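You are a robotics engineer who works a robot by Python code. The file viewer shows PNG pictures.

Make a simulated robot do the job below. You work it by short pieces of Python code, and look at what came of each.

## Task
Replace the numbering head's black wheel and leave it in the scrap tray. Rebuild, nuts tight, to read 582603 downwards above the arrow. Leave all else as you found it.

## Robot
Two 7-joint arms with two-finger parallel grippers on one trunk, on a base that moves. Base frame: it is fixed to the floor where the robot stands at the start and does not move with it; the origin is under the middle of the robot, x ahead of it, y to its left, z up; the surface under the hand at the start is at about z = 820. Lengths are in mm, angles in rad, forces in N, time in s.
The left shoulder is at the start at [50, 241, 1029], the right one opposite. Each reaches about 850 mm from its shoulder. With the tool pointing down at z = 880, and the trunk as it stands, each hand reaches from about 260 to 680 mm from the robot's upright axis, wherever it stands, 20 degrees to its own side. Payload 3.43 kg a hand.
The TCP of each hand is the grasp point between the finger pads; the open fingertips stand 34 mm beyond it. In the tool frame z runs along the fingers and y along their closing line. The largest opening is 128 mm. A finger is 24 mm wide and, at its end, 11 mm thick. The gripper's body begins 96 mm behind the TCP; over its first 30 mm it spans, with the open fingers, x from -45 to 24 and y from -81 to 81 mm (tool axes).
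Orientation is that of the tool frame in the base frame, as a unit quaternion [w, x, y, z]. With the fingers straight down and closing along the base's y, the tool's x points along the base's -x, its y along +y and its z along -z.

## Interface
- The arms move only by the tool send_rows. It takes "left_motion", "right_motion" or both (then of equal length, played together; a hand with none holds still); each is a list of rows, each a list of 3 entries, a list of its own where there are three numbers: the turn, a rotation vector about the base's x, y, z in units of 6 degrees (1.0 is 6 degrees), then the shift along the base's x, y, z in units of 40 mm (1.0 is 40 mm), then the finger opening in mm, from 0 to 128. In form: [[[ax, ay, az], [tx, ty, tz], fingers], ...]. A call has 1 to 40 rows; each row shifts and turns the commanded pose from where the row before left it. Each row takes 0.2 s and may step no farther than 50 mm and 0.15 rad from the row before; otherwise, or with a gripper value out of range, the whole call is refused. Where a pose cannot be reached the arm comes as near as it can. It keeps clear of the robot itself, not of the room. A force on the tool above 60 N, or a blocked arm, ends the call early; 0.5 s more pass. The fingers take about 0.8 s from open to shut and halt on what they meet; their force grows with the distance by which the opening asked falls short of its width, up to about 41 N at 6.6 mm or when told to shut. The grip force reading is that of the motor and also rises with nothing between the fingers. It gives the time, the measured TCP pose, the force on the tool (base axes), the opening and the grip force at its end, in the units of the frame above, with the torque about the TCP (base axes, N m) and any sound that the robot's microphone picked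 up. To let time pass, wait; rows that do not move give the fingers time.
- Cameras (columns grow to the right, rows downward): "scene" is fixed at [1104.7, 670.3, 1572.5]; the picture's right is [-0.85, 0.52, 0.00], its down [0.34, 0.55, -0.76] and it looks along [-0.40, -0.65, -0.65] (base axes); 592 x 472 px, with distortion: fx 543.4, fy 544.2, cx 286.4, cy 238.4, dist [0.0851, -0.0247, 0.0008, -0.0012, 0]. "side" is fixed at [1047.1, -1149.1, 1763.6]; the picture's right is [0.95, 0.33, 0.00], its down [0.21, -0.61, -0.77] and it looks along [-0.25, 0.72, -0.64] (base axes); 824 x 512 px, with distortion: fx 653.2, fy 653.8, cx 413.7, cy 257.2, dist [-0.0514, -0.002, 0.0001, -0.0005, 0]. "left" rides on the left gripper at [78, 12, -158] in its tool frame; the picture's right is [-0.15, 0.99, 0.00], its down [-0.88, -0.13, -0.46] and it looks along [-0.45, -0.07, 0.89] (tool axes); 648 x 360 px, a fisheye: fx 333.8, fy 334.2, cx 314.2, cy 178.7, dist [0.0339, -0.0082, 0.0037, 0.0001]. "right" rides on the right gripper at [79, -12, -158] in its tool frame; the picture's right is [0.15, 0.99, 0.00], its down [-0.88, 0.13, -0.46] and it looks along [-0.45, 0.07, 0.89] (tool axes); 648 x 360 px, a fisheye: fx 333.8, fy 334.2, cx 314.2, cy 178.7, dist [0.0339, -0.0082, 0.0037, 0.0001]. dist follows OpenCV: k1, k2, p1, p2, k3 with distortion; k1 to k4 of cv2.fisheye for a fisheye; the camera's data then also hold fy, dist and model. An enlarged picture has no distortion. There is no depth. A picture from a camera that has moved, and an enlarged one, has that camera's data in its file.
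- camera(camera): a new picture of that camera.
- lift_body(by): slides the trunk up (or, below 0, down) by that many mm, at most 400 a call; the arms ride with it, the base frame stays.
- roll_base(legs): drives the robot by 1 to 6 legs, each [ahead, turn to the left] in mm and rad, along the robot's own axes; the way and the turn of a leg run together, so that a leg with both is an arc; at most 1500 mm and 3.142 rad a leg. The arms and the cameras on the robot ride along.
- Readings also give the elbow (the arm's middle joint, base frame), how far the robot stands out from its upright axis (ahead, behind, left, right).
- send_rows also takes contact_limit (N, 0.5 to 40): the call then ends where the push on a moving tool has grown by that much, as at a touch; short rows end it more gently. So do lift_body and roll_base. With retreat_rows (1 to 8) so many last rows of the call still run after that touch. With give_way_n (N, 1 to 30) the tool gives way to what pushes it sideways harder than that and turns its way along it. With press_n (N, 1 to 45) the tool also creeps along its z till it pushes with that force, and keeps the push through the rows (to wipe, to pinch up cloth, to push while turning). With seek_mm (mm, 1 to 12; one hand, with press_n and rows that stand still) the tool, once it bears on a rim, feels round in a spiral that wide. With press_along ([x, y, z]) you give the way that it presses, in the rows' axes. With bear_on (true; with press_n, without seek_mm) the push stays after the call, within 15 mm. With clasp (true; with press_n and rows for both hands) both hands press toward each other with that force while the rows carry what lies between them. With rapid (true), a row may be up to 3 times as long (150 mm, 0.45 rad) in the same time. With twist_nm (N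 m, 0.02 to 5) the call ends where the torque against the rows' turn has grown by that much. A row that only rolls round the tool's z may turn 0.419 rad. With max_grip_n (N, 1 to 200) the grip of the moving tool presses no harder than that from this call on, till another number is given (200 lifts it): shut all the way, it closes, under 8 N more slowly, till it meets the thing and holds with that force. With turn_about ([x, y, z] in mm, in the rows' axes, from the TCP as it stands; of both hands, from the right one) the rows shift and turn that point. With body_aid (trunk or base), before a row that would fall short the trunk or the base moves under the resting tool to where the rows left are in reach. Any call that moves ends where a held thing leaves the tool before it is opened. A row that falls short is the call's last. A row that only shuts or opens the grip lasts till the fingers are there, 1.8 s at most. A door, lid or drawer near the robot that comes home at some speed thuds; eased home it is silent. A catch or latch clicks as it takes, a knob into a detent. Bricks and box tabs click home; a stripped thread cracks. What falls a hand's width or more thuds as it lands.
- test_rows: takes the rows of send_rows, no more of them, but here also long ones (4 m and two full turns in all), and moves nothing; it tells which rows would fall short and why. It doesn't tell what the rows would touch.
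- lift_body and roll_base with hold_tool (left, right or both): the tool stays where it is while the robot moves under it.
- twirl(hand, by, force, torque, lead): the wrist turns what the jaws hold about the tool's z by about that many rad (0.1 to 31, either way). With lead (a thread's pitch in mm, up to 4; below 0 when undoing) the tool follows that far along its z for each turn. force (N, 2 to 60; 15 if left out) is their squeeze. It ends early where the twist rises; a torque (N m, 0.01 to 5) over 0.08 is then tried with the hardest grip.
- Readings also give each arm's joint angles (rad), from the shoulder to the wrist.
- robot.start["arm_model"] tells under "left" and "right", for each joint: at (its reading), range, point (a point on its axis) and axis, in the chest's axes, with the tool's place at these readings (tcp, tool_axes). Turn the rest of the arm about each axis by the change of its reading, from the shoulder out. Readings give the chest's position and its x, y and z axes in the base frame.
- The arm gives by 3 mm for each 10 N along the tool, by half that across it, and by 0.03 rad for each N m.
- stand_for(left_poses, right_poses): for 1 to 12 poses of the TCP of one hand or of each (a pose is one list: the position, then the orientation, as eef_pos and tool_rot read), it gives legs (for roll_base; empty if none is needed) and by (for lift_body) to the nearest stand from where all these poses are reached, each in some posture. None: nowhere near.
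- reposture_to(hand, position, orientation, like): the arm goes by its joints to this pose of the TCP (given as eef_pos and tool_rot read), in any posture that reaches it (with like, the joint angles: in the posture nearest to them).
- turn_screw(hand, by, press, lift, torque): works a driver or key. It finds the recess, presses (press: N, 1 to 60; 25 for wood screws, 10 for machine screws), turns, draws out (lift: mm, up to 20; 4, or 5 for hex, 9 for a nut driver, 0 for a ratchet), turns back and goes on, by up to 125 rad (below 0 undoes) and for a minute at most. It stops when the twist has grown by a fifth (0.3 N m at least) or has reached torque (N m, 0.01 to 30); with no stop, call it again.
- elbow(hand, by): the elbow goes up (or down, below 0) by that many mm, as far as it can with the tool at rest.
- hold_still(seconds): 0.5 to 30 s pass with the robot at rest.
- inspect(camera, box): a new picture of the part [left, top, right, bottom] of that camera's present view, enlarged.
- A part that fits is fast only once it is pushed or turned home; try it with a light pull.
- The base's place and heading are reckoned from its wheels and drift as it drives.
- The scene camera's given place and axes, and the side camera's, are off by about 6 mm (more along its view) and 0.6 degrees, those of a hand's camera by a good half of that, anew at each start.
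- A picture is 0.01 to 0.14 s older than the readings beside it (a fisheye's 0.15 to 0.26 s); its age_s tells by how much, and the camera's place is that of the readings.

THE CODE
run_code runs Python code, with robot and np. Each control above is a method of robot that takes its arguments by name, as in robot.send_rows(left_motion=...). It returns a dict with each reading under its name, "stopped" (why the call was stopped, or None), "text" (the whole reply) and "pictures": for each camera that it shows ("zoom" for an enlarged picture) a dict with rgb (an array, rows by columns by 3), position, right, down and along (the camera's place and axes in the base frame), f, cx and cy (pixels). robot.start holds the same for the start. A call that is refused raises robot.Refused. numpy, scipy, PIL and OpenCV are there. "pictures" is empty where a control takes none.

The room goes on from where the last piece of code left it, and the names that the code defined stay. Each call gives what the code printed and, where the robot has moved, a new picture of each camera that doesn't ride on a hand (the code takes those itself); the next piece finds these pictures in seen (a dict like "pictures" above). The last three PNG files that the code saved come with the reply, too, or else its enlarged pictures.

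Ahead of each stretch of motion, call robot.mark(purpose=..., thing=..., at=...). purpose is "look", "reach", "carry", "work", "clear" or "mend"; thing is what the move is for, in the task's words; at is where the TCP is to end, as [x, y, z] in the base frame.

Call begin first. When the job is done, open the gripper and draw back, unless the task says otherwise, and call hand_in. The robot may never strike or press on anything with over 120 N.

Request:
begin()

```text
The code runs in /workdir/runs/start0.
t: 0.0
left_eef_pos: [435.0, 71.2, 1162.8]
left_tool_rot: [0.0, 0.0, 1.0, 0.001]
left_force: [-0.8, -0.6, -1.1]
left_torque: [0.0, 0.01, -0.03]
left_grip_width: 128.1
left_finger_force: 0.1
left_joint angles: [2.424, 0.154, -1.756, 0.953, 2.313, -2.011, 0.892]
left_elbow: [255.0, 269.5, 1260.3]
right_eef_pos: [420.0, -233.3, 1137.1]
right_tool_rot: [0.001, 0.001, 1.0, 0.0]
right_force: [0.4, 0.0, 0.2]
right_torque: [-0.01, 0.02, -0.02]
right_grip_width: 127.9
right_finger_force: 0.1
right_joint angles: [2.485, 0.62, -1.841, 1.33, 2.238, -2.011, 0.763]
right_elbow: [214.7, -406.9, 1234.1]
trunk travel left (down, up): [-200.0, 201.0]
robot x, y, heading: [1.5, -0.8, -0.001]
stands out: [483.0, 280.0, 338.0, 475.0]
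chest position: [0.4, 1.0, 1027.7]
chest axes: [[1.0, 0.0, 0.0], [0.0, 1.0, 0.0], [0.0, 0.0, 1.0]]
at 0 s; pictures: scene, side
```

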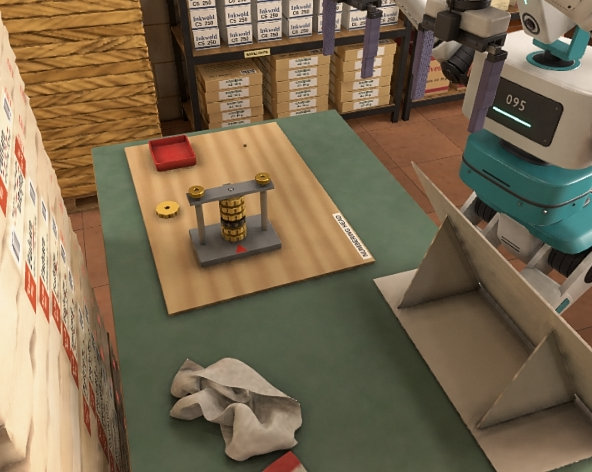

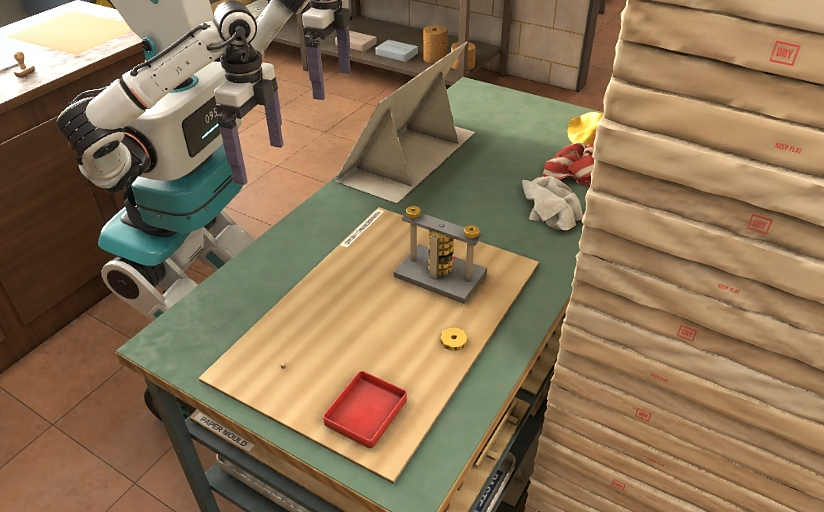

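```python
from PIL import Image
import cv2
print(robot.start.keys())
print(robot.start.get("arm_model"))
def sv(p,name):
    Image.fromarray(p['rgb']).save(name)
r=robot.inspect(camera="scene",box=[175,160,295,280]); z1=r['pictures']['zoom']; sv(z1,'a.png')
print(r['text'])
r=robot.inspect(camera="side",box=[385,195,500,310]); z2=r['pictures']['zoom']; sv(z2,'b.png')
r=robot.inspect(camera="side",box=[425,310,485,370]); z3=r['pictures']['zoom']; sv(z3,'c.png')
for z in (z1,z2,z3): print({k:(v.shape if k=='rgb' else v) for k,v in z.items()})
```

```text
dict_keys(['stopped', 'text', 't', 'left_eef_pos', 'left_tool_rot', 'left_force', 'left_torque', 'left_grip_width', 'left_finger_force', 'left_joint angles', 'left_elbow', 'right_eef_pos', 'right_tool_rot', 'right_force', 'right_torque', 'right_grip_width', 'right_finger_force', 'right_joint angles', 'right_elbow', 'trunk travel left (down, up)', 'robot x, y, heading', 'stands out', 'chest position', 'chest axes', 'pictures', 'arm_model'])
{'left': {'at': [2.42461, 0.15289, -1.7551, 0.95208, 2.31256, -2.0101, 0.89134], 'range': [[-1.15192, 2.96706], [-0.40143, 2.56563], [-2.56563, 2.56563], [0.03491, 2.51327], [-2.86234, 2.86234], [-2.00713, 2.00713], [-3.00197, 3.00197]], 'point': [[50.0, 176.7, 0.0], [50.0, 241.1, 0.0], [110.4, 255.3, 69.3], [256.0, 268.9, 230.8], [318.5, 215.1, 283.9], [434.7, 71.7, 370.8], [434.7, 71.7, 315.8]], 'axis': [[0.0, -1.0, 0.0], [-0.7538, 0.0, 0.6571], [-0.6494, -0.1522, -0.745], [0.7227, 0.1811, -0.667], [-0.5693, 0.7032, -0.4259], [-0.7772, -0.6293, -0.0002], [-0.0006, 0.0004, 1.0]], 'slides': [False, False, False, False, False, False, False], 'tcp': [434.8, 71.6, 134.8], 'tool_axes': [[-1.0, -0.0011, -0.0006], [-0.0011, 1.0, -0.0004], [0.0006, -0.0004, -1.0]]}, 'right': {'at': [2.48483, 0.61977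, -1.8408, 1.33064, 2.23769, -2.0101, 0.76253], 'range': [[-1.15192, 2.96706], [-0.40143, 2.56563], [-2.56563, 2.56563], [0.03491, 2.51327], [-2.86234, 2.86234], [-2.00713, 2.00713], [-3.00197, 3.00197]], 'point': [[50.0, -176.8, 0.0], [50.0, -241.2, 0.0], [96.2, -295.2, 60.0], [215.1, -405.5, 205.5], [285.1, -360.6, 257.5], [418.8, -233.4, 344.4], [418.8, -233.3, 289.4]], 'axis': [[0.0, -1.0, 0.0], [0.7919, 0.0, -0.6106], [0.4971, -0.5808, 0.6447], [-0.6686, 0.2172, 0.7112], [0.6554, 0.6238, 0.4257], [0.6896, -0.7242, -0.0004], [0.0001, 0.0006, -1.0]], 'slides': [False, False, False, False, False, False, False], 'tcp': [418.8, -233.2, 108.4], 'tool_axes': [[-1.0, 0.0017, -0.0001], [0.0017, 1.0, 0.0006], [0.0001, 0.0006, -1.0]]}}
3.98 times; it has an f, cx and cy of its own
{'position': array([1104.7,  670.3, 1572.5]), 'right': array([-0.8533,  0.5214,  0.    ]), 'down': array([ 0.3365,  0.5506, -0.7639]), 'along': array([-0.3983, -0.6519, -0.6453]), 'f': 2162.3, 'cx': 499.5, 'cy': 310.9, 'age_s': 0.078, 'rgb': (476, 592, 3)}
{'position': array([ 1047.1, -1149.1,  1763.6]), 'right': array([0.9451, 0.3268, 0.    ]), 'down': array([ 0.2097, -0.6065, -0.7669]), 'along': array([-0.2506,  0.7248, -0.6418]), 'f': 2900.5, 'cx': 283.7, 'cy': 276.2, 'age_s': 0.093, 'rgb': (511, 824, 3)}
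{'position': array([ 1047.1, -1149.1,  1763.6]), 'right': array([0.9451, 0.3268, 0.    ]), 'down': array([ 0.2097, -0.6065, -0.7669]), 'along': array([-0.2506,  0.7248, -0.6418]), 'f': 5548.3, 'cx': 60.3, 'cy': -448.2, 'age_s': 0.093, 'rgb': (511, 824, 3)}
at 0 s; pictures: a.png, b.png, c.png
```

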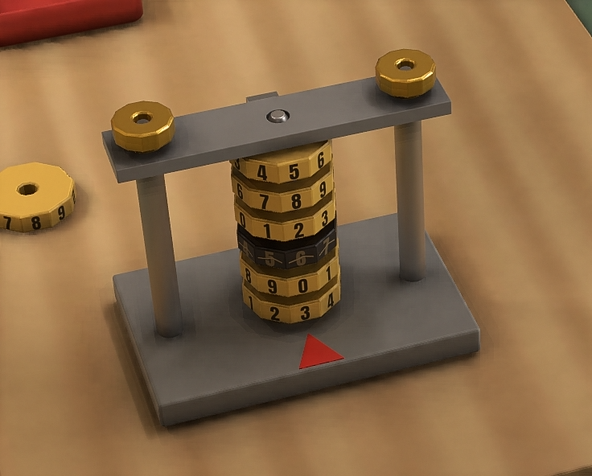

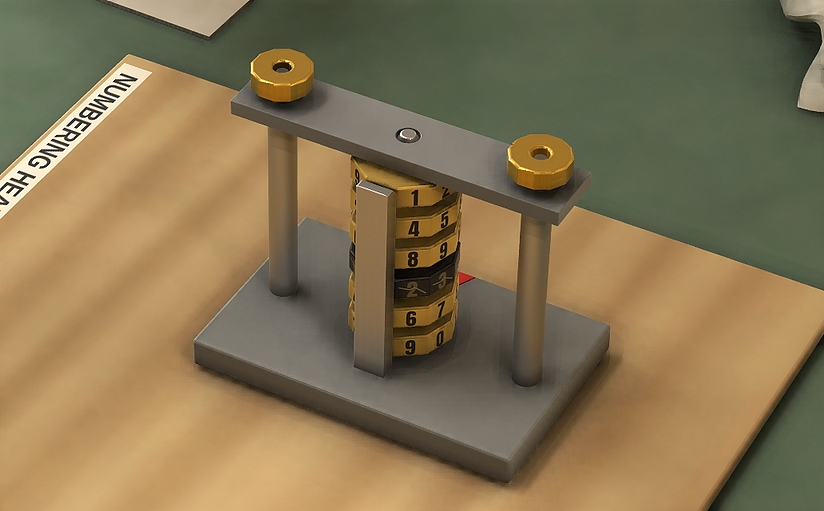

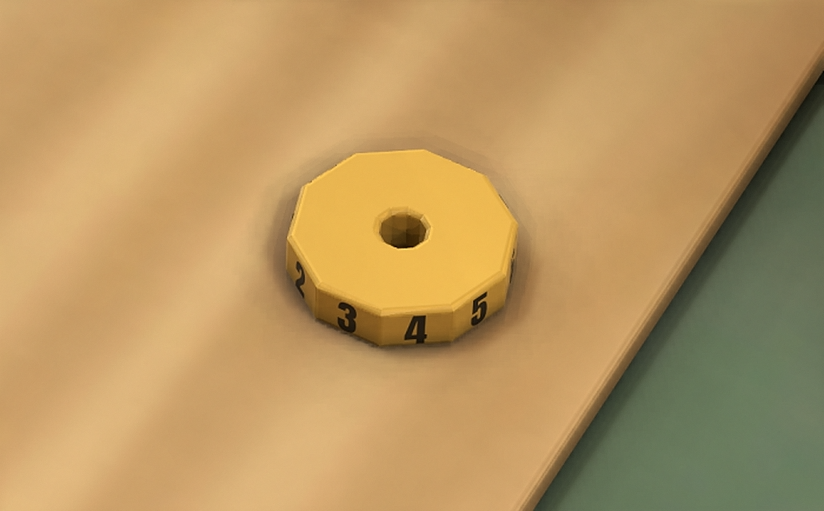

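```python
Z={}
def insp(cam,box,name):
    r=robot.inspect(camera=cam,box=box); z=r['pictures']['zoom']; sv(z,name+'.png'); Z[name]=z
    print(name,{k:(v.shape if k=='rgb' else v) for k,v in z.items() if k in('rgb','f','cx','cy')})
    return z
insp('scene',[185,165,283,243],'s1')
insp('scene',[185,195,283,273],'s2')
insp('side',[390,200,492,285],'d1')
print({k:(v.shape if k=='rgb' else v) for k,v in robot.start['pictures']['scene'].items()})
```

```text
s1 {'f': 3294.8, 'cx': 612.3, 'cy': 446.1, 'rgb': (476, 592, 3)}
s2 {'f': 3294.8, 'cx': 612.3, 'cy': 264.6, 'rgb': (476, 592, 3)}
d1 {'f': 3925.0, 'cx': 247.7, 'cy': 343.9, 'rgb': (511, 824, 3)}
{'position': array([1104.7,  670.3, 1572.5]), 'right': array([-0.8533,  0.5214,  0.    ]), 'down': array([ 0.3365,  0.5506, -0.7639]), 'along': array([-0.3983, -0.6519, -0.6453]), 'f': 543.4, 'cx': 286.4, 'cy': 238.4, 'fy': 544.2, 'dist': array([ 0.0851, -0.0247,  0.0008, -0.0012,  0.    ]), 'model': 'radial', 'age_s': 0.078, 'rgb': (472, 592, 3)}
at 0 s; pictures: s1.png, s2.png, d1.png
```

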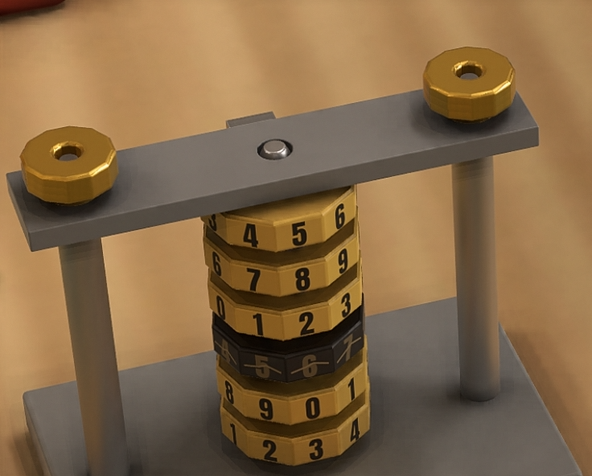

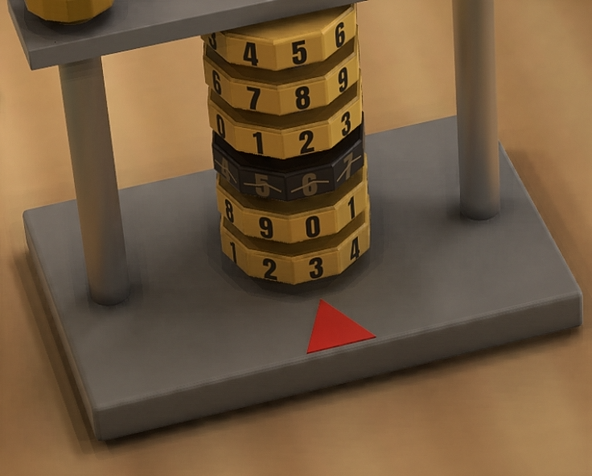

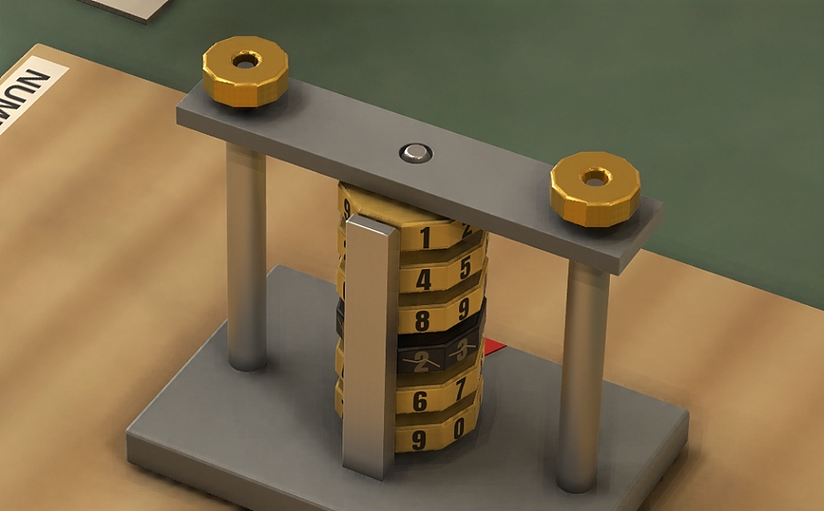

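```python
def ray(z,u,v):
    d=z['along']+z['right']*(u-z['cx'])/z['f']+z['down']*(v-z['cy'])/z['f']
    return np.array(z['position'],float),d/np.linalg.norm(d)
def tri(*obs):
    A=np.zeros((3,3));b=np.zeros(3);rs=[]
    for z,u,v in obs:
        o,d=ray(z,u,v);M=np.eye(3)-np.outer(d,d);A+=M;b+=M@o;rs.append((o,d))
    p=np.linalg.solve(A,b)
    return p,[round(float(np.linalg.norm(np.cross(p-o,d))),2) for o,d in rs]
def onz(z,u,v,h):
    o,d=ray(z,u,v);return o+d*(h-o[2])/d[2]
def proj(z,p):
    q=np.asarray(p,float)-z['position'];w=q@z['along']
    return np.stack([z['cx']+z['f']*(q@z['right'])/w,z['cy']+z['f']*(q@z['down'])/w],-1)
np.set_printoptions(precision=2,suppress=True)
s1,s2,d1=Z['s1'],Z['s2'],Z['d1']
print('nutA',tri((s1,68,151),(d1,595,176)))
print('nutB',tri((s1,469,69),(d1,246,60)))
print('pin',tri((s1,274,147),(d1,416,151)))
print('bridge c +x,+y',tri((s1,28,232),(d1,663,203)))
print('bridge c +x,-y',tri((s1,7,174),(d1,619,259)))
print('bridge c -x,+y',tri((s1,538,126),(d1,228,58)))
print('base +x+y top',tri((s2,93,409),(d1,689,411)))
print('base -x+y top',tri((s2,581,294),(d1,276,265)))
print('base -x-y top',tri((s2,492,118),(d1,127,432)))
print('base +x-y top',tri((s2,23,212),(z2,510,463)))
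print('spare',tri((z1,28,188),(z3,403,228)))
insp('scene',[135,175,200,240],'s3')
insp('scene',[135,120,215,185],'s4')
insp('side',[310,360,420,455],'d2')
```

```text
nutA (array([ 814.26, -139.6 ,  977.39]), [5.51, 5.51])
nutB (array([ 684.33, -114.12,  976.94]), [5.19, 5.19])
pin (array([ 749.45, -126.92,  962.76]), [5.2, 5.2])
bridge c +x,+y (array([ 835.17, -127.16,  962.1 ]), [5.47, 5.47])
bridge c +x,-y (array([ 828.45, -159.86,  961.46]), [5.86, 5.86])
bridge c -x,+y (array([670.62, -94.29, 961.26]), [5.42, 5.42])
base +x+y top (array([843.32, -91.14, 843.21]), [5.86, 5.86])
base -x+y top (array([676.8 , -58.18, 841.97]), [5.06, 5.06])
base -x-y top (array([ 654.01, -161.37,  838.84]), [6.75, 6.75])
base +x-y top (array([ 822.24, -197.98,  841.76]), [6.83, 6.83])
spare (array([ 829.71, -301.18,  837.11]), [7.22, 7.22])
s3 {'f': 4000.5, 'cx': 1166.0, 'cy': 464.6, 'rgb': (476, 592, 3)}
s4 {'f': 4000.5, 'cx': 1110.3, 'cy': 865.7, 'rgb': (476, 592, 3)}
d2 {'f': 3479.1, 'cx': 672.8, 'cy': -547.9, 'rgb': (511, 824, 3)}
at 0 s; pictures: s3.png, s4.png, d2.png
```

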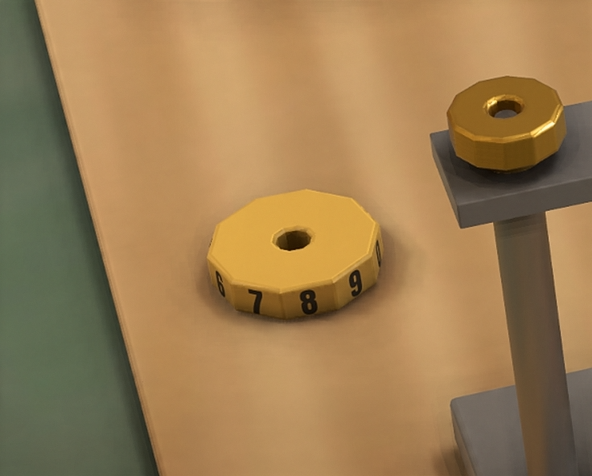

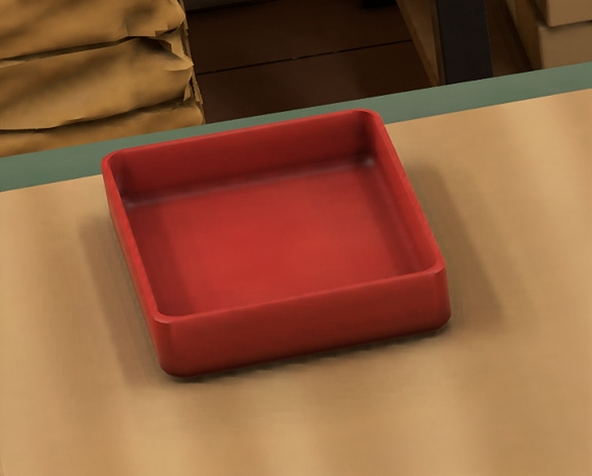

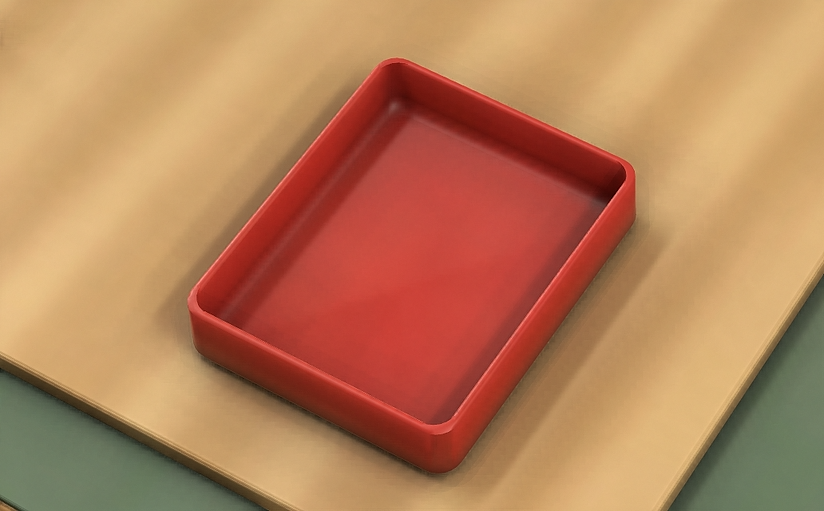

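```python
r=robot.camera(camera='left'); L0=r['pictures']['left']; sv(L0,'l0.png')
r=robot.camera(camera='right'); R0=r['pictures']['right']; sv(R0,'r0.png')
print({k:(v.shape if k=='rgb' else v) for k,v in R0.items()})
insp('side',[230,320,330,400],'d3')
```

```text
{'position': array([ 339.5, -245. , 1294.2]), 'right': array([-0.14,  0.99,  0.  ]), 'down': array([0.88, 0.13, 0.46]), 'along': array([ 0.45,  0.07, -0.89]), 'f': 333.8, 'cx': 314.2, 'cy': 178.7, 'fy': 334.2, 'dist': array([ 0.03, -0.01,  0.  ,  0.  ]), 'model': 'fisheye', 'age_s': 0.202, 'rgb': (360, 648, 3)}
d3 {'f': 4135.4, 'cx': 1262.2, 'cy': -397.8, 'rgb': (511, 824, 3)}
at 0 s; pictures: l0.png, r0.png, d3.png
```

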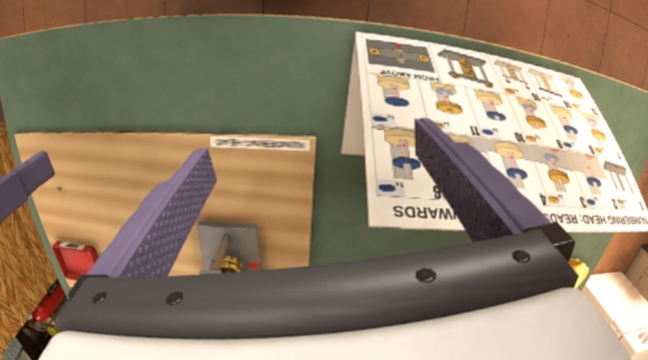

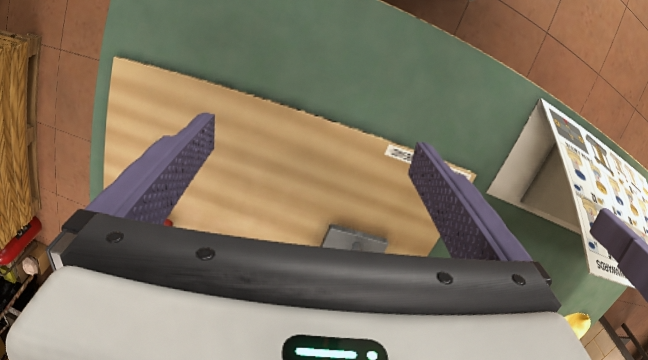

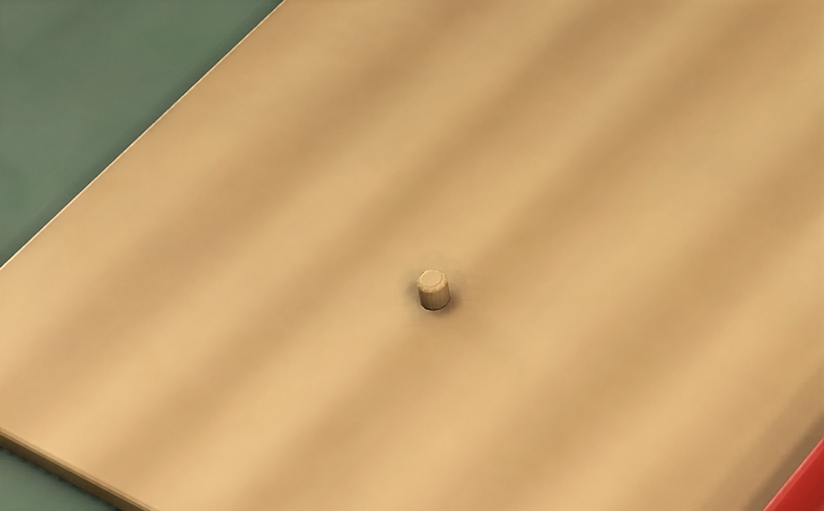

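```python
def rot180(name):
    Image.fromarray(Z[name]['rgb'][::-1,::-1]).resize((Z[name]['rgb'].shape[1]*2,Z[name]['rgb'].shape[0]*2),Image.LANCZOS).save(name+'.png')
insp('left',[345,20,648,240],'l1');rot180('l1')
insp('left',[350,25,510,125],'l2');rot180('l2')
insp('left',[480,40,648,240],'l3');rot180('l3')
```

```text
l1 {'f': 415.3, 'cx': -38.8, 'cy': 429.9, 'rgb': (648, 648, 3)}
l2 {'f': 1079.2, 'cx': -117.3, 'cy': 711.5, 'rgb': (648, 648, 3)}
l3 {'f': 607.9, 'cx': -327.9, 'cy': 443.0, 'rgb': (648, 648, 3)}
at 0 s; pictures: l1.png, l2.png, l3.png
```

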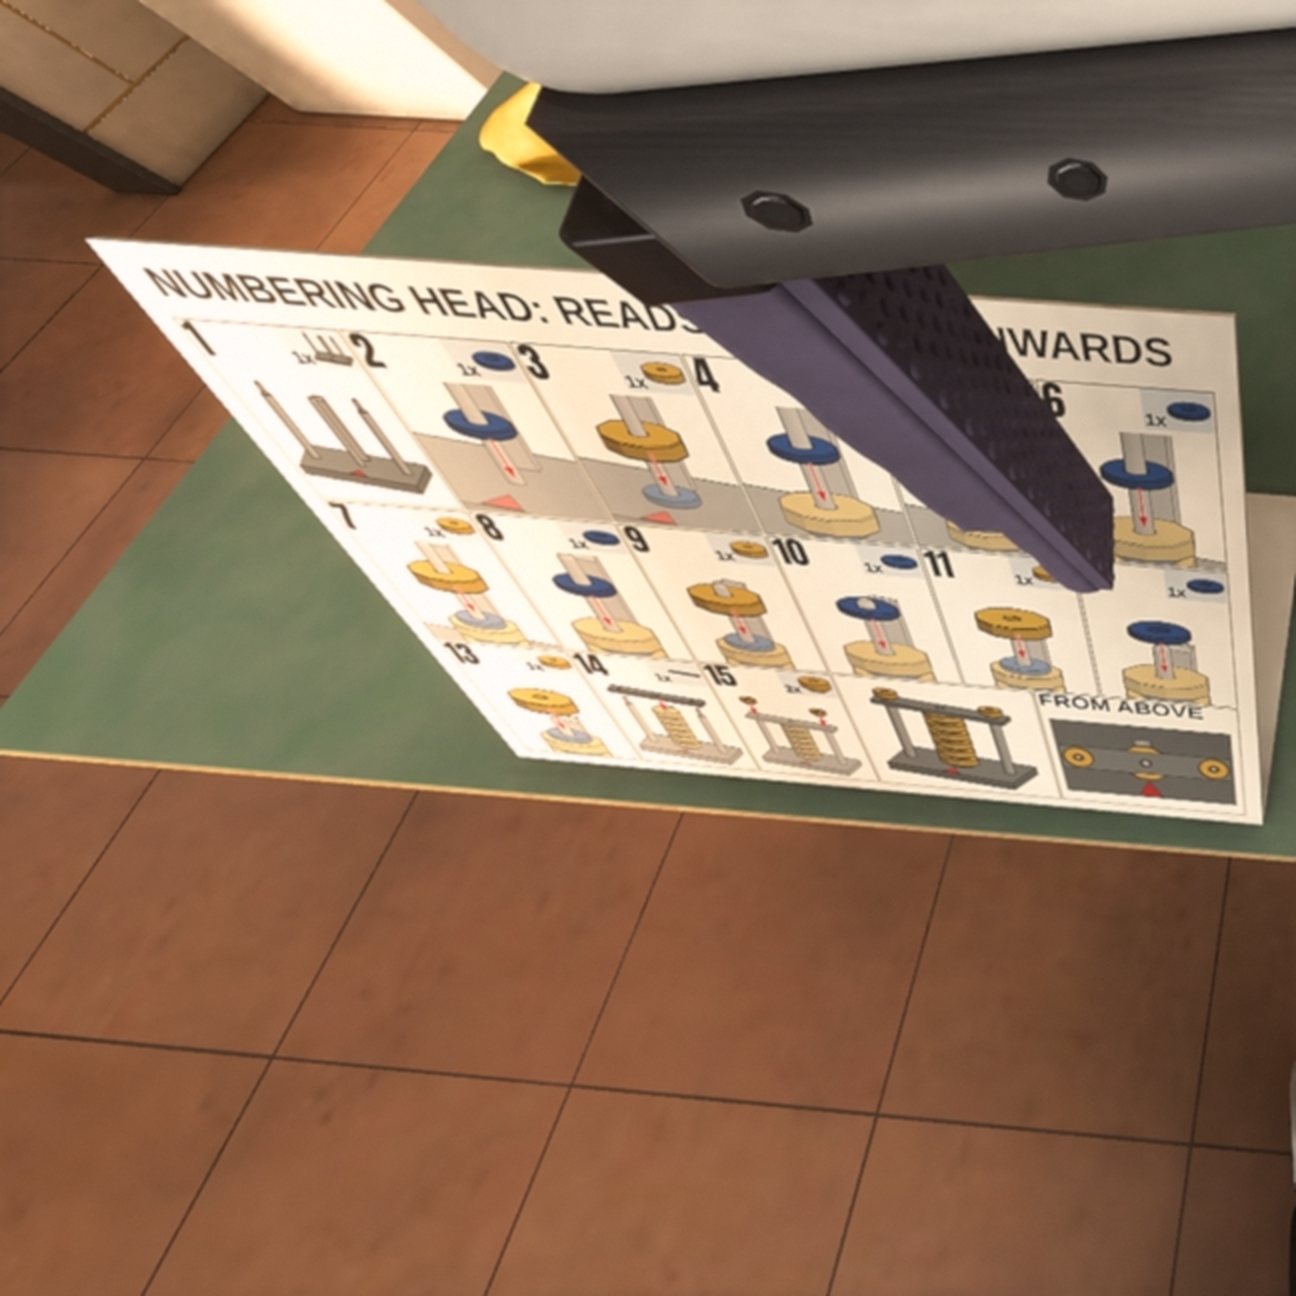

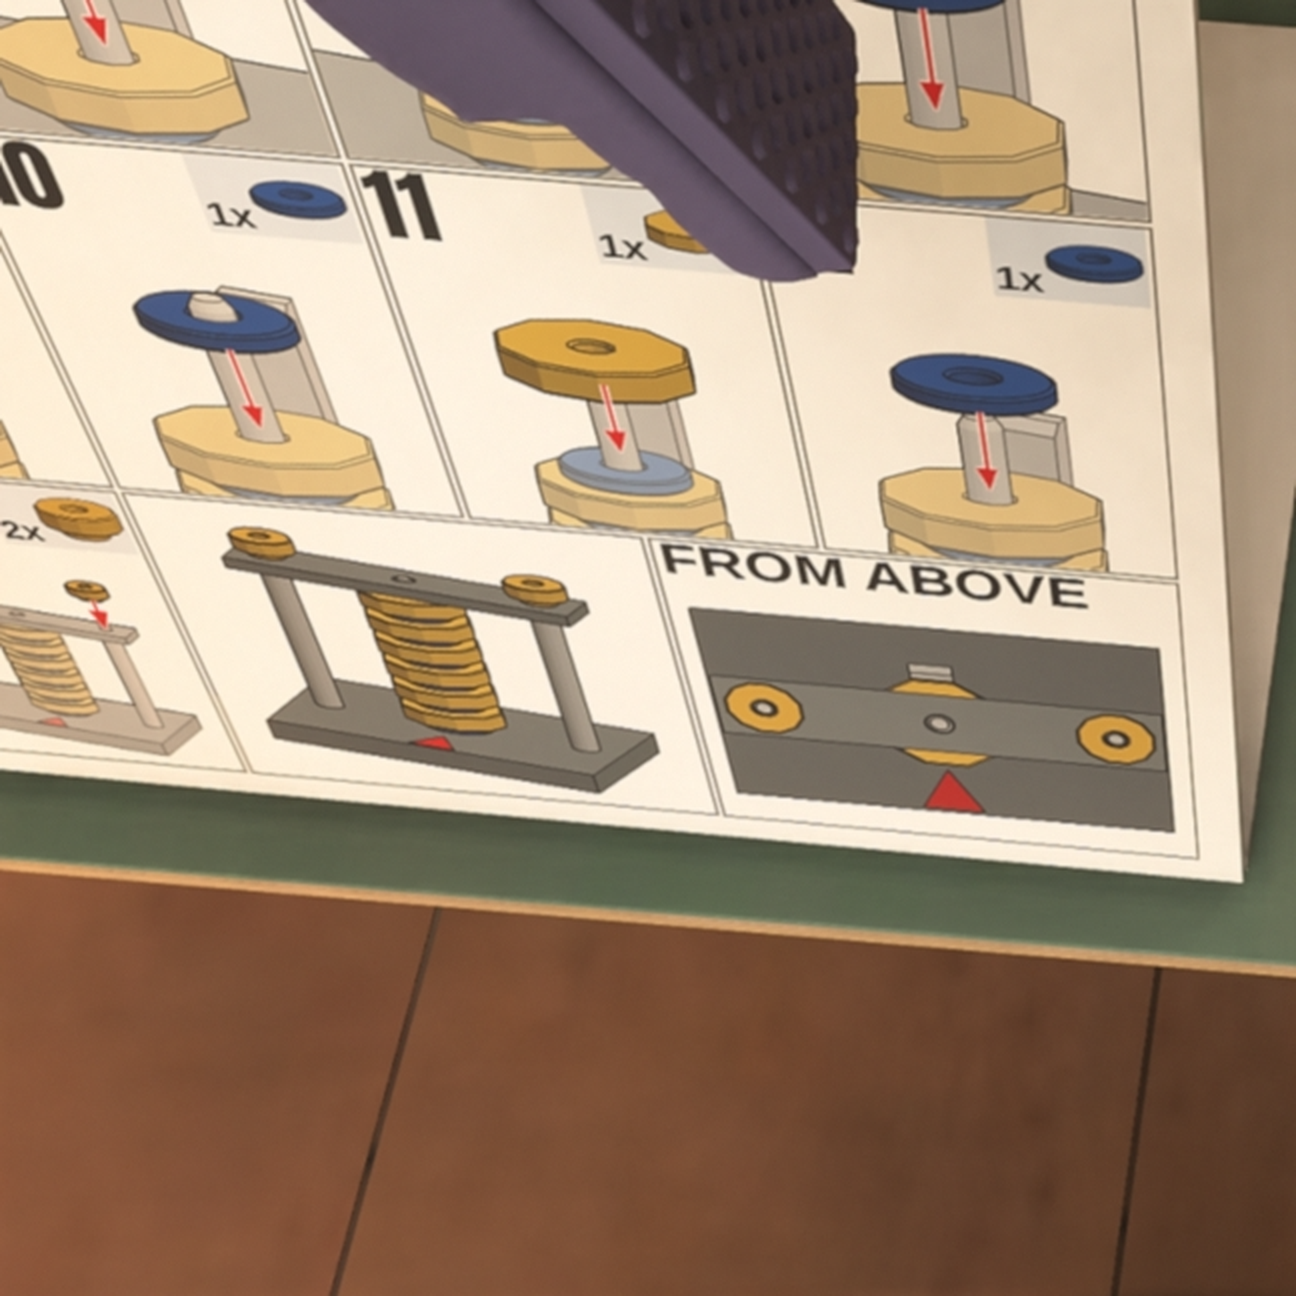

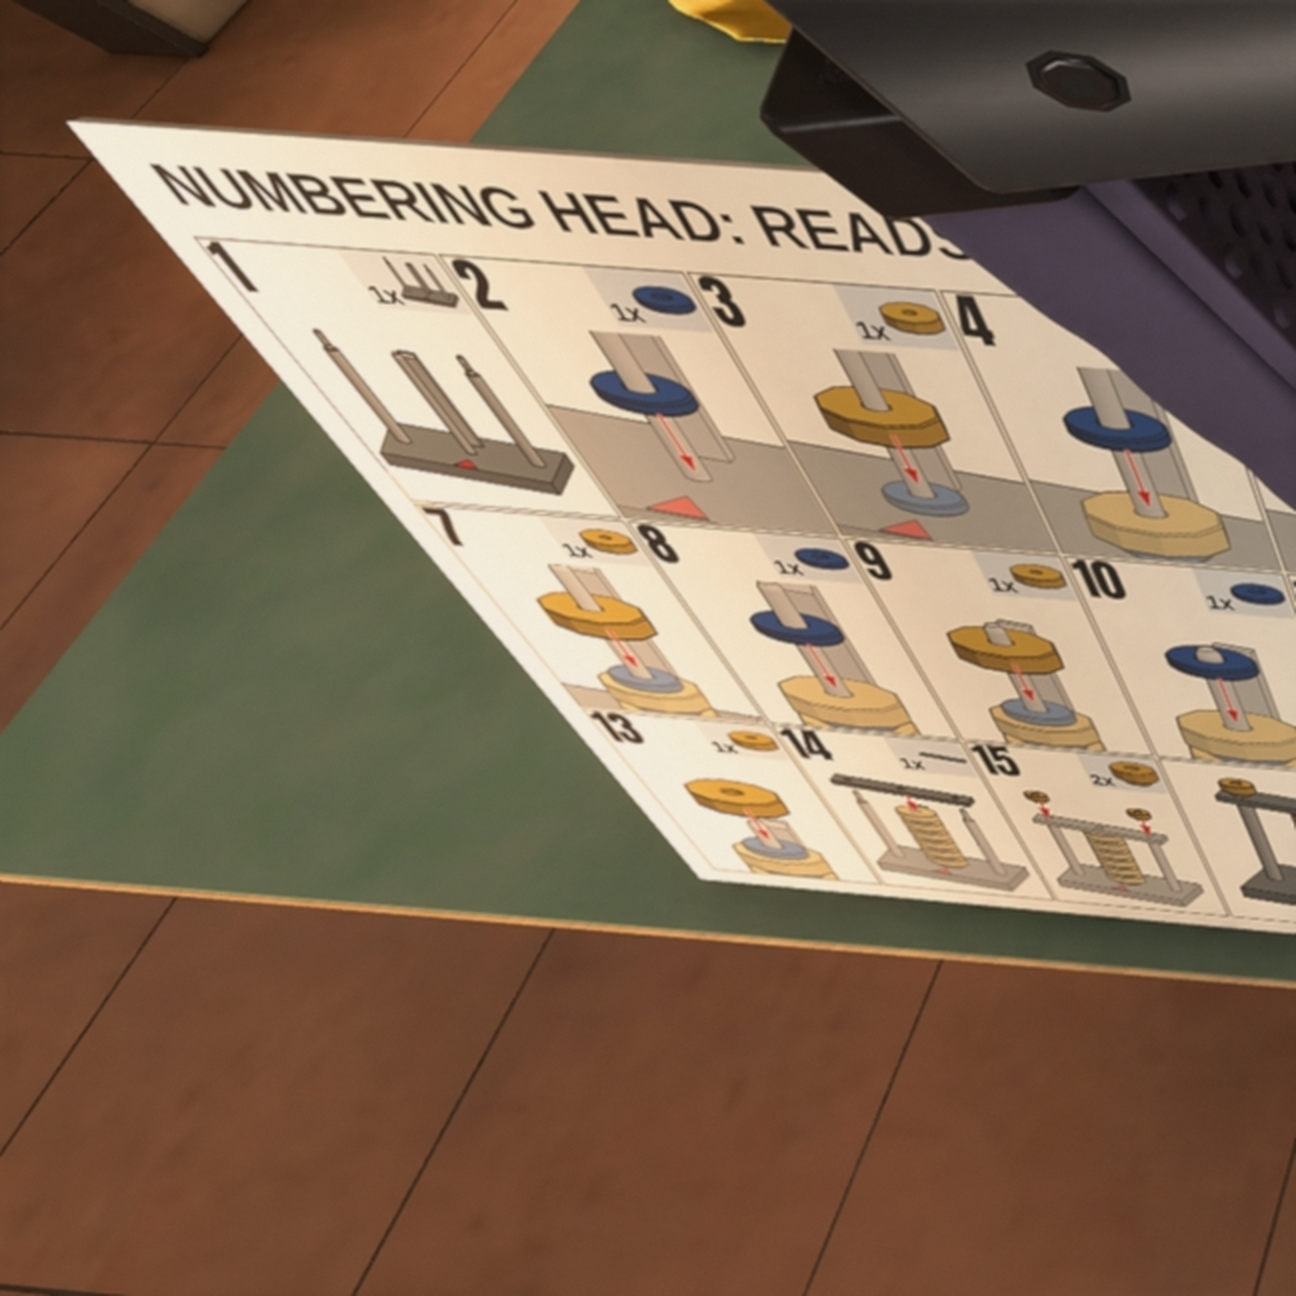

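```python
def insp2(cam,box,name,k=2):
    z=insp(cam,box,name)
    im=Image.fromarray(z['rgb']); im=im.resize((im.width*k,im.height*k),Image.LANCZOS); im.save(name+'.png'); return z
def fingerpts(pos,q,w):
    from scipy.spatial.transform import Rotation as Rot
    R=Rot.from_quat([q[1],q[2],q[3],q[0]]).as_matrix()
    pts=[]
    for s in(-1,1):
        for x in(-12,12):
            for t in (0,11):
                pts.append(np.array(pos)+R@np.array([x,s*(w/2+t),34]))
    return np.array(pts)
st=robot.start
FL=fingerpts(st['left_eef_pos'],st['left_tool_rot'],128);FR=fingerpts(st['right_eef_pos'],st['right_tool_rot'],128)
def overlay(name,pts,k=2,out=None,col=(0,255,0)):
    z=Z[name];im=cv2.resize(z['rgb'],None,fx=k,fy=k,interpolation=cv2.INTER_CUBIC).copy()
    for p in proj(z,pts):
        cv2.circle(im,(int(round((p[0]+.5)*k-.5)),int(round((p[1]+.5)*k-.5))),2,col,-1)
    Image.fromarray(im).save((out or name)+'.png')
insp('scene',[310,10,410,90],'f1');overlay('f1',np.vstack([FL,FR]))
insp('scene',[400,50,510,140],'f2');overlay('f2',np.vstack([FL,FR]))
insp('side',[210,50,370,195],'f3');overlay('f3',np.vstack([FL,FR]))
```

```text
f1 {'f': 3245.6, 'cx': -140.0, 'cy': 1349.1, 'rgb': (476, 592, 3)}
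f2 {'f': 2904.4, 'cx': -593.6, 'cy': 994.0, 'rgb': (476, 592, 3)}
f3 {'f': 2270.2, 'cx': 845.3, 'cy': 727.0, 'rgb': (511, 824, 3)}
at 0 s; pictures: f1.png, f2.png, f3.png
```

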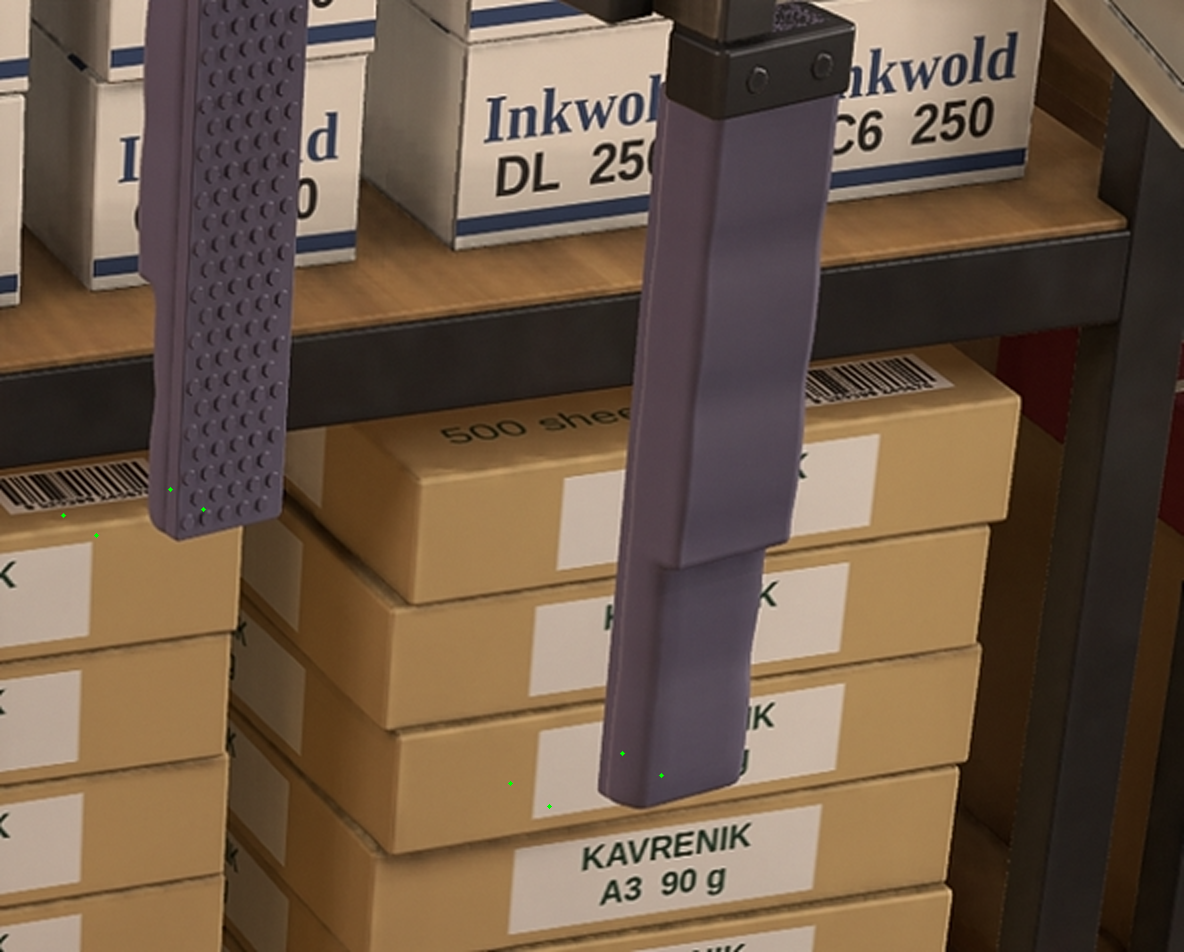

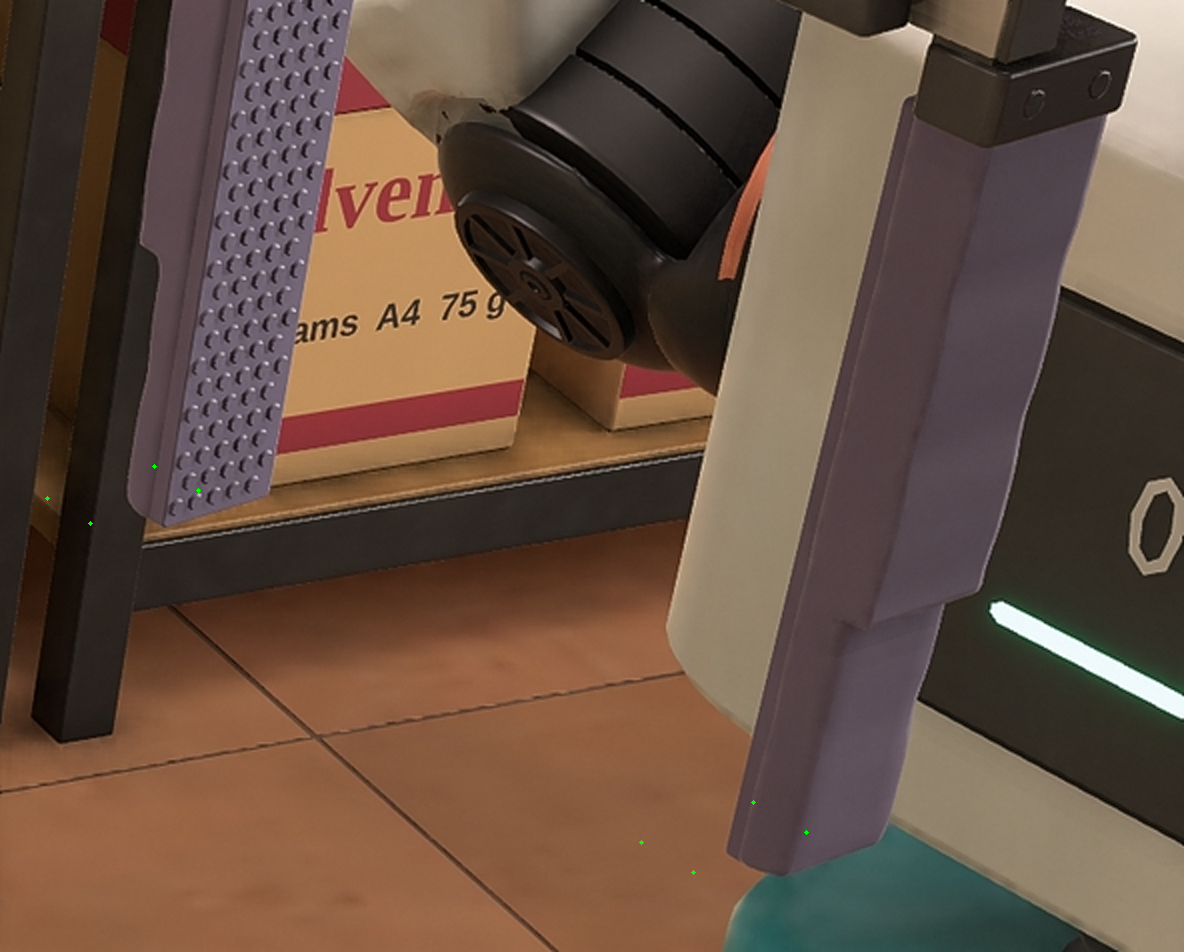

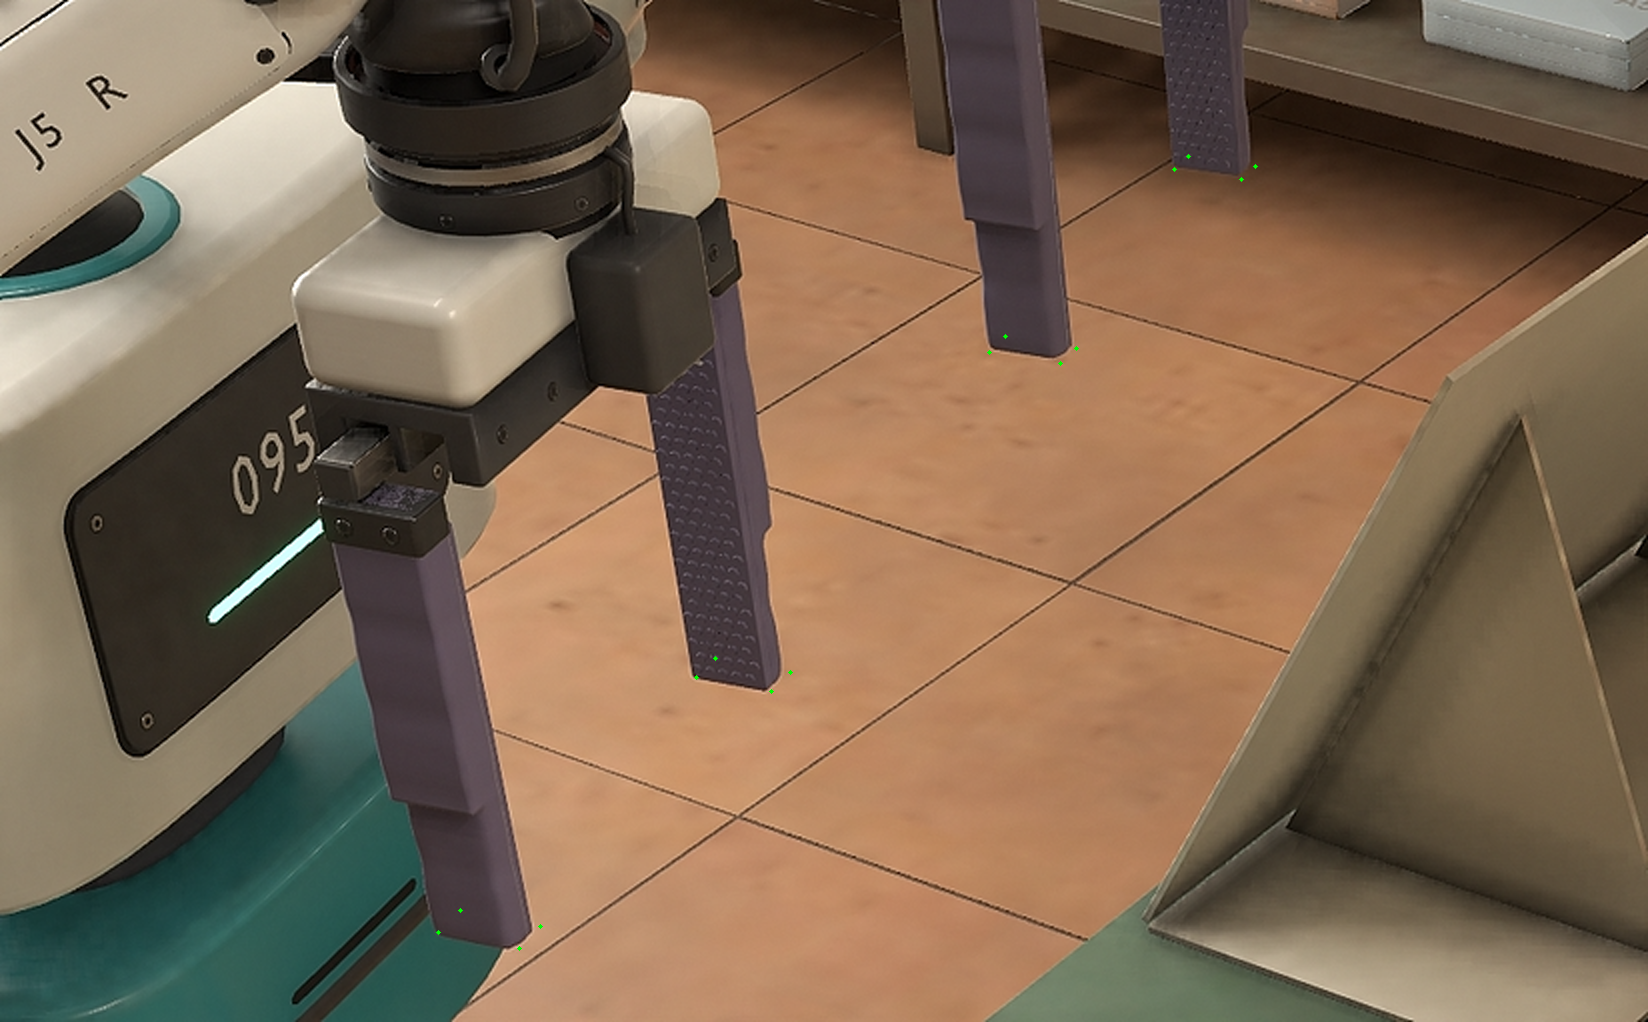

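```python
from scipy.spatial.transform import Rotation as Rot
from scipy.optimize import least_squares
def q2R(q): return Rot.from_quat([q[1],q[2],q[3],q[0]]).as_matrix()
def R2q(R):
    q=Rot.from_matrix(R).as_quat(); return [float(q[3]),float(q[0]),float(q[1]),float(q[2])]
for n in Z: Z[n].setdefault('cam','scene' if abs(Z[n]['position'][0]-1104.7)<1 else 'side' if abs(Z[n]['position'][0]-1047.1)<1 else 'left')
for z,c in((z1,'scene'),(z2,'side'),(z3,'side')): z['cam']=c
CORR={c:np.zeros(6) for c in('scene','side','left','right')}
def cam(z,corr=None):
    c=(corr or CORR)[z['cam']]
    R=np.stack([z['right'],z['down'],z['along']],1).astype(float)
    U,_,Vt=np.linalg.svd(R);R=U@Vt
    return np.array(z['position'],float)+R@c[:3], R@Rot.from_rotvec(c[3:]).as_matrix()
def proj(z,p,corr=None):
    o,R=cam(z,corr);q=(np.asarray(p,float)-o)@R
    return np.stack([z['cx']+z['f']*q[...,0]/q[...,2],z['cy']+z['f']*q[...,1]/q[...,2]],-1)
def ray(z,u,v):
    o,R=cam(z);d=R@np.array([(u-z['cx'])/z['f'],(v-z['cy'])/z['f'],1]);return o,d/np.linalg.norm(d)
def fc(hand,s,x,rd=None):
    rd=rd or robot.start
    return np.array(rd[hand+'_eef_pos'])+q2R(rd[hand+'_tool_rot'])@np.array([-x,s*rd[hand+'_grip_width']/2,34])
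h=lambda u,v:((u+.5)/2-.5,(v+.5)/2-.5)
f1,f2,f3=Z['f1'],Z['f2'],Z['f3']
w=11.7
ctrl=[(f1,h(180,540),fc('right',-1,w)),(f1,h(281,517),fc('right',-1,-w)),(f1,h(599,792),fc('right',1,w)),
(f2,h(165,527),fc('left',-1,w)),(f2,h(270,494),fc('left',-1,-w)),(f2,h(727,852),fc('left',1,w)),
(f3,h(692,678),fc('right',1,-w)),(f3,h(767,690),fc('right',1,w)),(f3,h(531,930),fc('right',-1,w)),
(f3,h(1172,166),fc('left',1,-w)),(f3,h(1240,175),fc('left',1,w)),(f3,h(1071,345),fc('left',-1,w))]
s3,s4,d2=Z['s3'],Z['s4'],Z['d2']
ties={'nutA':[(s1,68,151),(d1,595,176)],'nutB':[(s1,469,69),(d1,246,60)],'pin':[(s1,274,147),(d1,416,151)],
'br++':[(s1,28,232),(d1,663,203)],'br+-':[(s1,7,174),(d1,619,259)],'br-+':[(s1,538,126),(d1,228,58)],
'b++':[(s2,93,409),(d1,689,411)],'b-+':[(s2,581,294),(d1,276,265)],'b+-':[(s2,23,212),(z2,510,463)],
'spare':[(s3,293,238),(z3,403,228)],
'tray-+':[(s4,441,266),(d2,394,60)],'tray++':[(s4,160,319),(d2,632,168)],'tray+-':[(s4,106,156),(d2,442,430)],'tray--':[(s4,373,112),(d2,192,301)]}
def bundle(ctrl,ties,cams=('scene','side')):
    names=list(ties);P0=np.array([tri(*ties[n])[0] for n in names])
    def f(x):
        corr=dict(CORR)
        for i,c in enumerate(cams): corr[c]=x[6*i:6*i+6]
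        P=x[6*len(cams):].reshape(-1,3);r=[]
        for c in cams:
            k=1 if c in('scene','side') else .55
            r+=list(corr[c][:3]/(np.array([4,4,8])*k))+list(corr[c][3:]/(0.008*k))
        for z,uv,p in ctrl:
            dist=np.linalg.norm(p-z['position'])
            r+=list((proj(z,p,corr)-uv)/z['f']*dist/0.7)
        for n,p in zip(names,P):
            for z,u,v in ties[n]:
                dist=np.linalg.norm(p-z['position'])
                r+=list((proj(z,p,corr)-[u,v])/z['f']*dist/0.5)
        return np.array(r)
    s=least_squares(f,np.concatenate([CORR[c] for c in cams]+[P0.ravel()]),x_scale='jac')
    for i,c in enumerate(cams): CORR[c]=s.x[6*i:6*i+6]
    print('cost',s.cost,{c:(CORR[c][:3],np.degrees(CORR[c][3:])) for c in cams})
    return dict(zip(names,s.x[6*len(cams):].reshape(-1,3)))
P=bundle(ctrl,ties)
for n in P: print(n,P[n],tri(*ties[n])[1])
zs=insp('side',[0,0,824,512],'dall');zs['cam']='side'
zc=insp('scene',[0,0,592,472],'call');zc['cam']='scene'
```

```text
cost 13.325475618503598 {'scene': (array([-0.87,  0.04,  1.67]), array([ 0.07, -0.61, -0.2 ])), 'side': (array([ 0.62, -2.23,  7.91]), array([-0.06, -0.07,  0.16]))}
nutA [ 819.17 -145.92  979.9 ] [0.09, 0.09]
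nutB [ 690.09 -121.33  979.79] [0.22, 0.22]
pin [ 754.78 -133.63  965.53] [0.14, 0.14]
br++ [ 839.87 -133.25  964.53] [0.23, 0.23]
br+- [ 833.39 -165.89  964.15] [0.01, 0.01]
br-+ [ 676.38 -101.54  964.13] [0.51, 0.51]
b++ [847.85 -96.71 846.08] [0.16, 0.16]
b-+ [682.4  -65.02 845.4 ] [0.27, 0.27]
b+- [ 827.54 -203.29  845.44] [0.29, 0.29]
spare [ 835.7  -305.83  841.39] [0.08, 0.08]
tray-+ [ 704.55 -451.27  854.23] [0.83, 0.83]
tray++ [ 796.78 -468.9   854.73] [0.49, 0.49]
tray+- [ 775.13 -580.9   854.37] [0.28, 0.28]
tray-- [ 682.35 -561.87  853.61] [0.22, 0.22]
dall {'f': 632.1, 'cx': 413.2, 'cy': 256.7, 'rgb': (511, 824, 3)}
call {'f': 555.4, 'cx': 286.1, 'cy': 240.6, 'rgb': (476, 592, 3)}
at 0 s; pictures: dall.png, call.png
```

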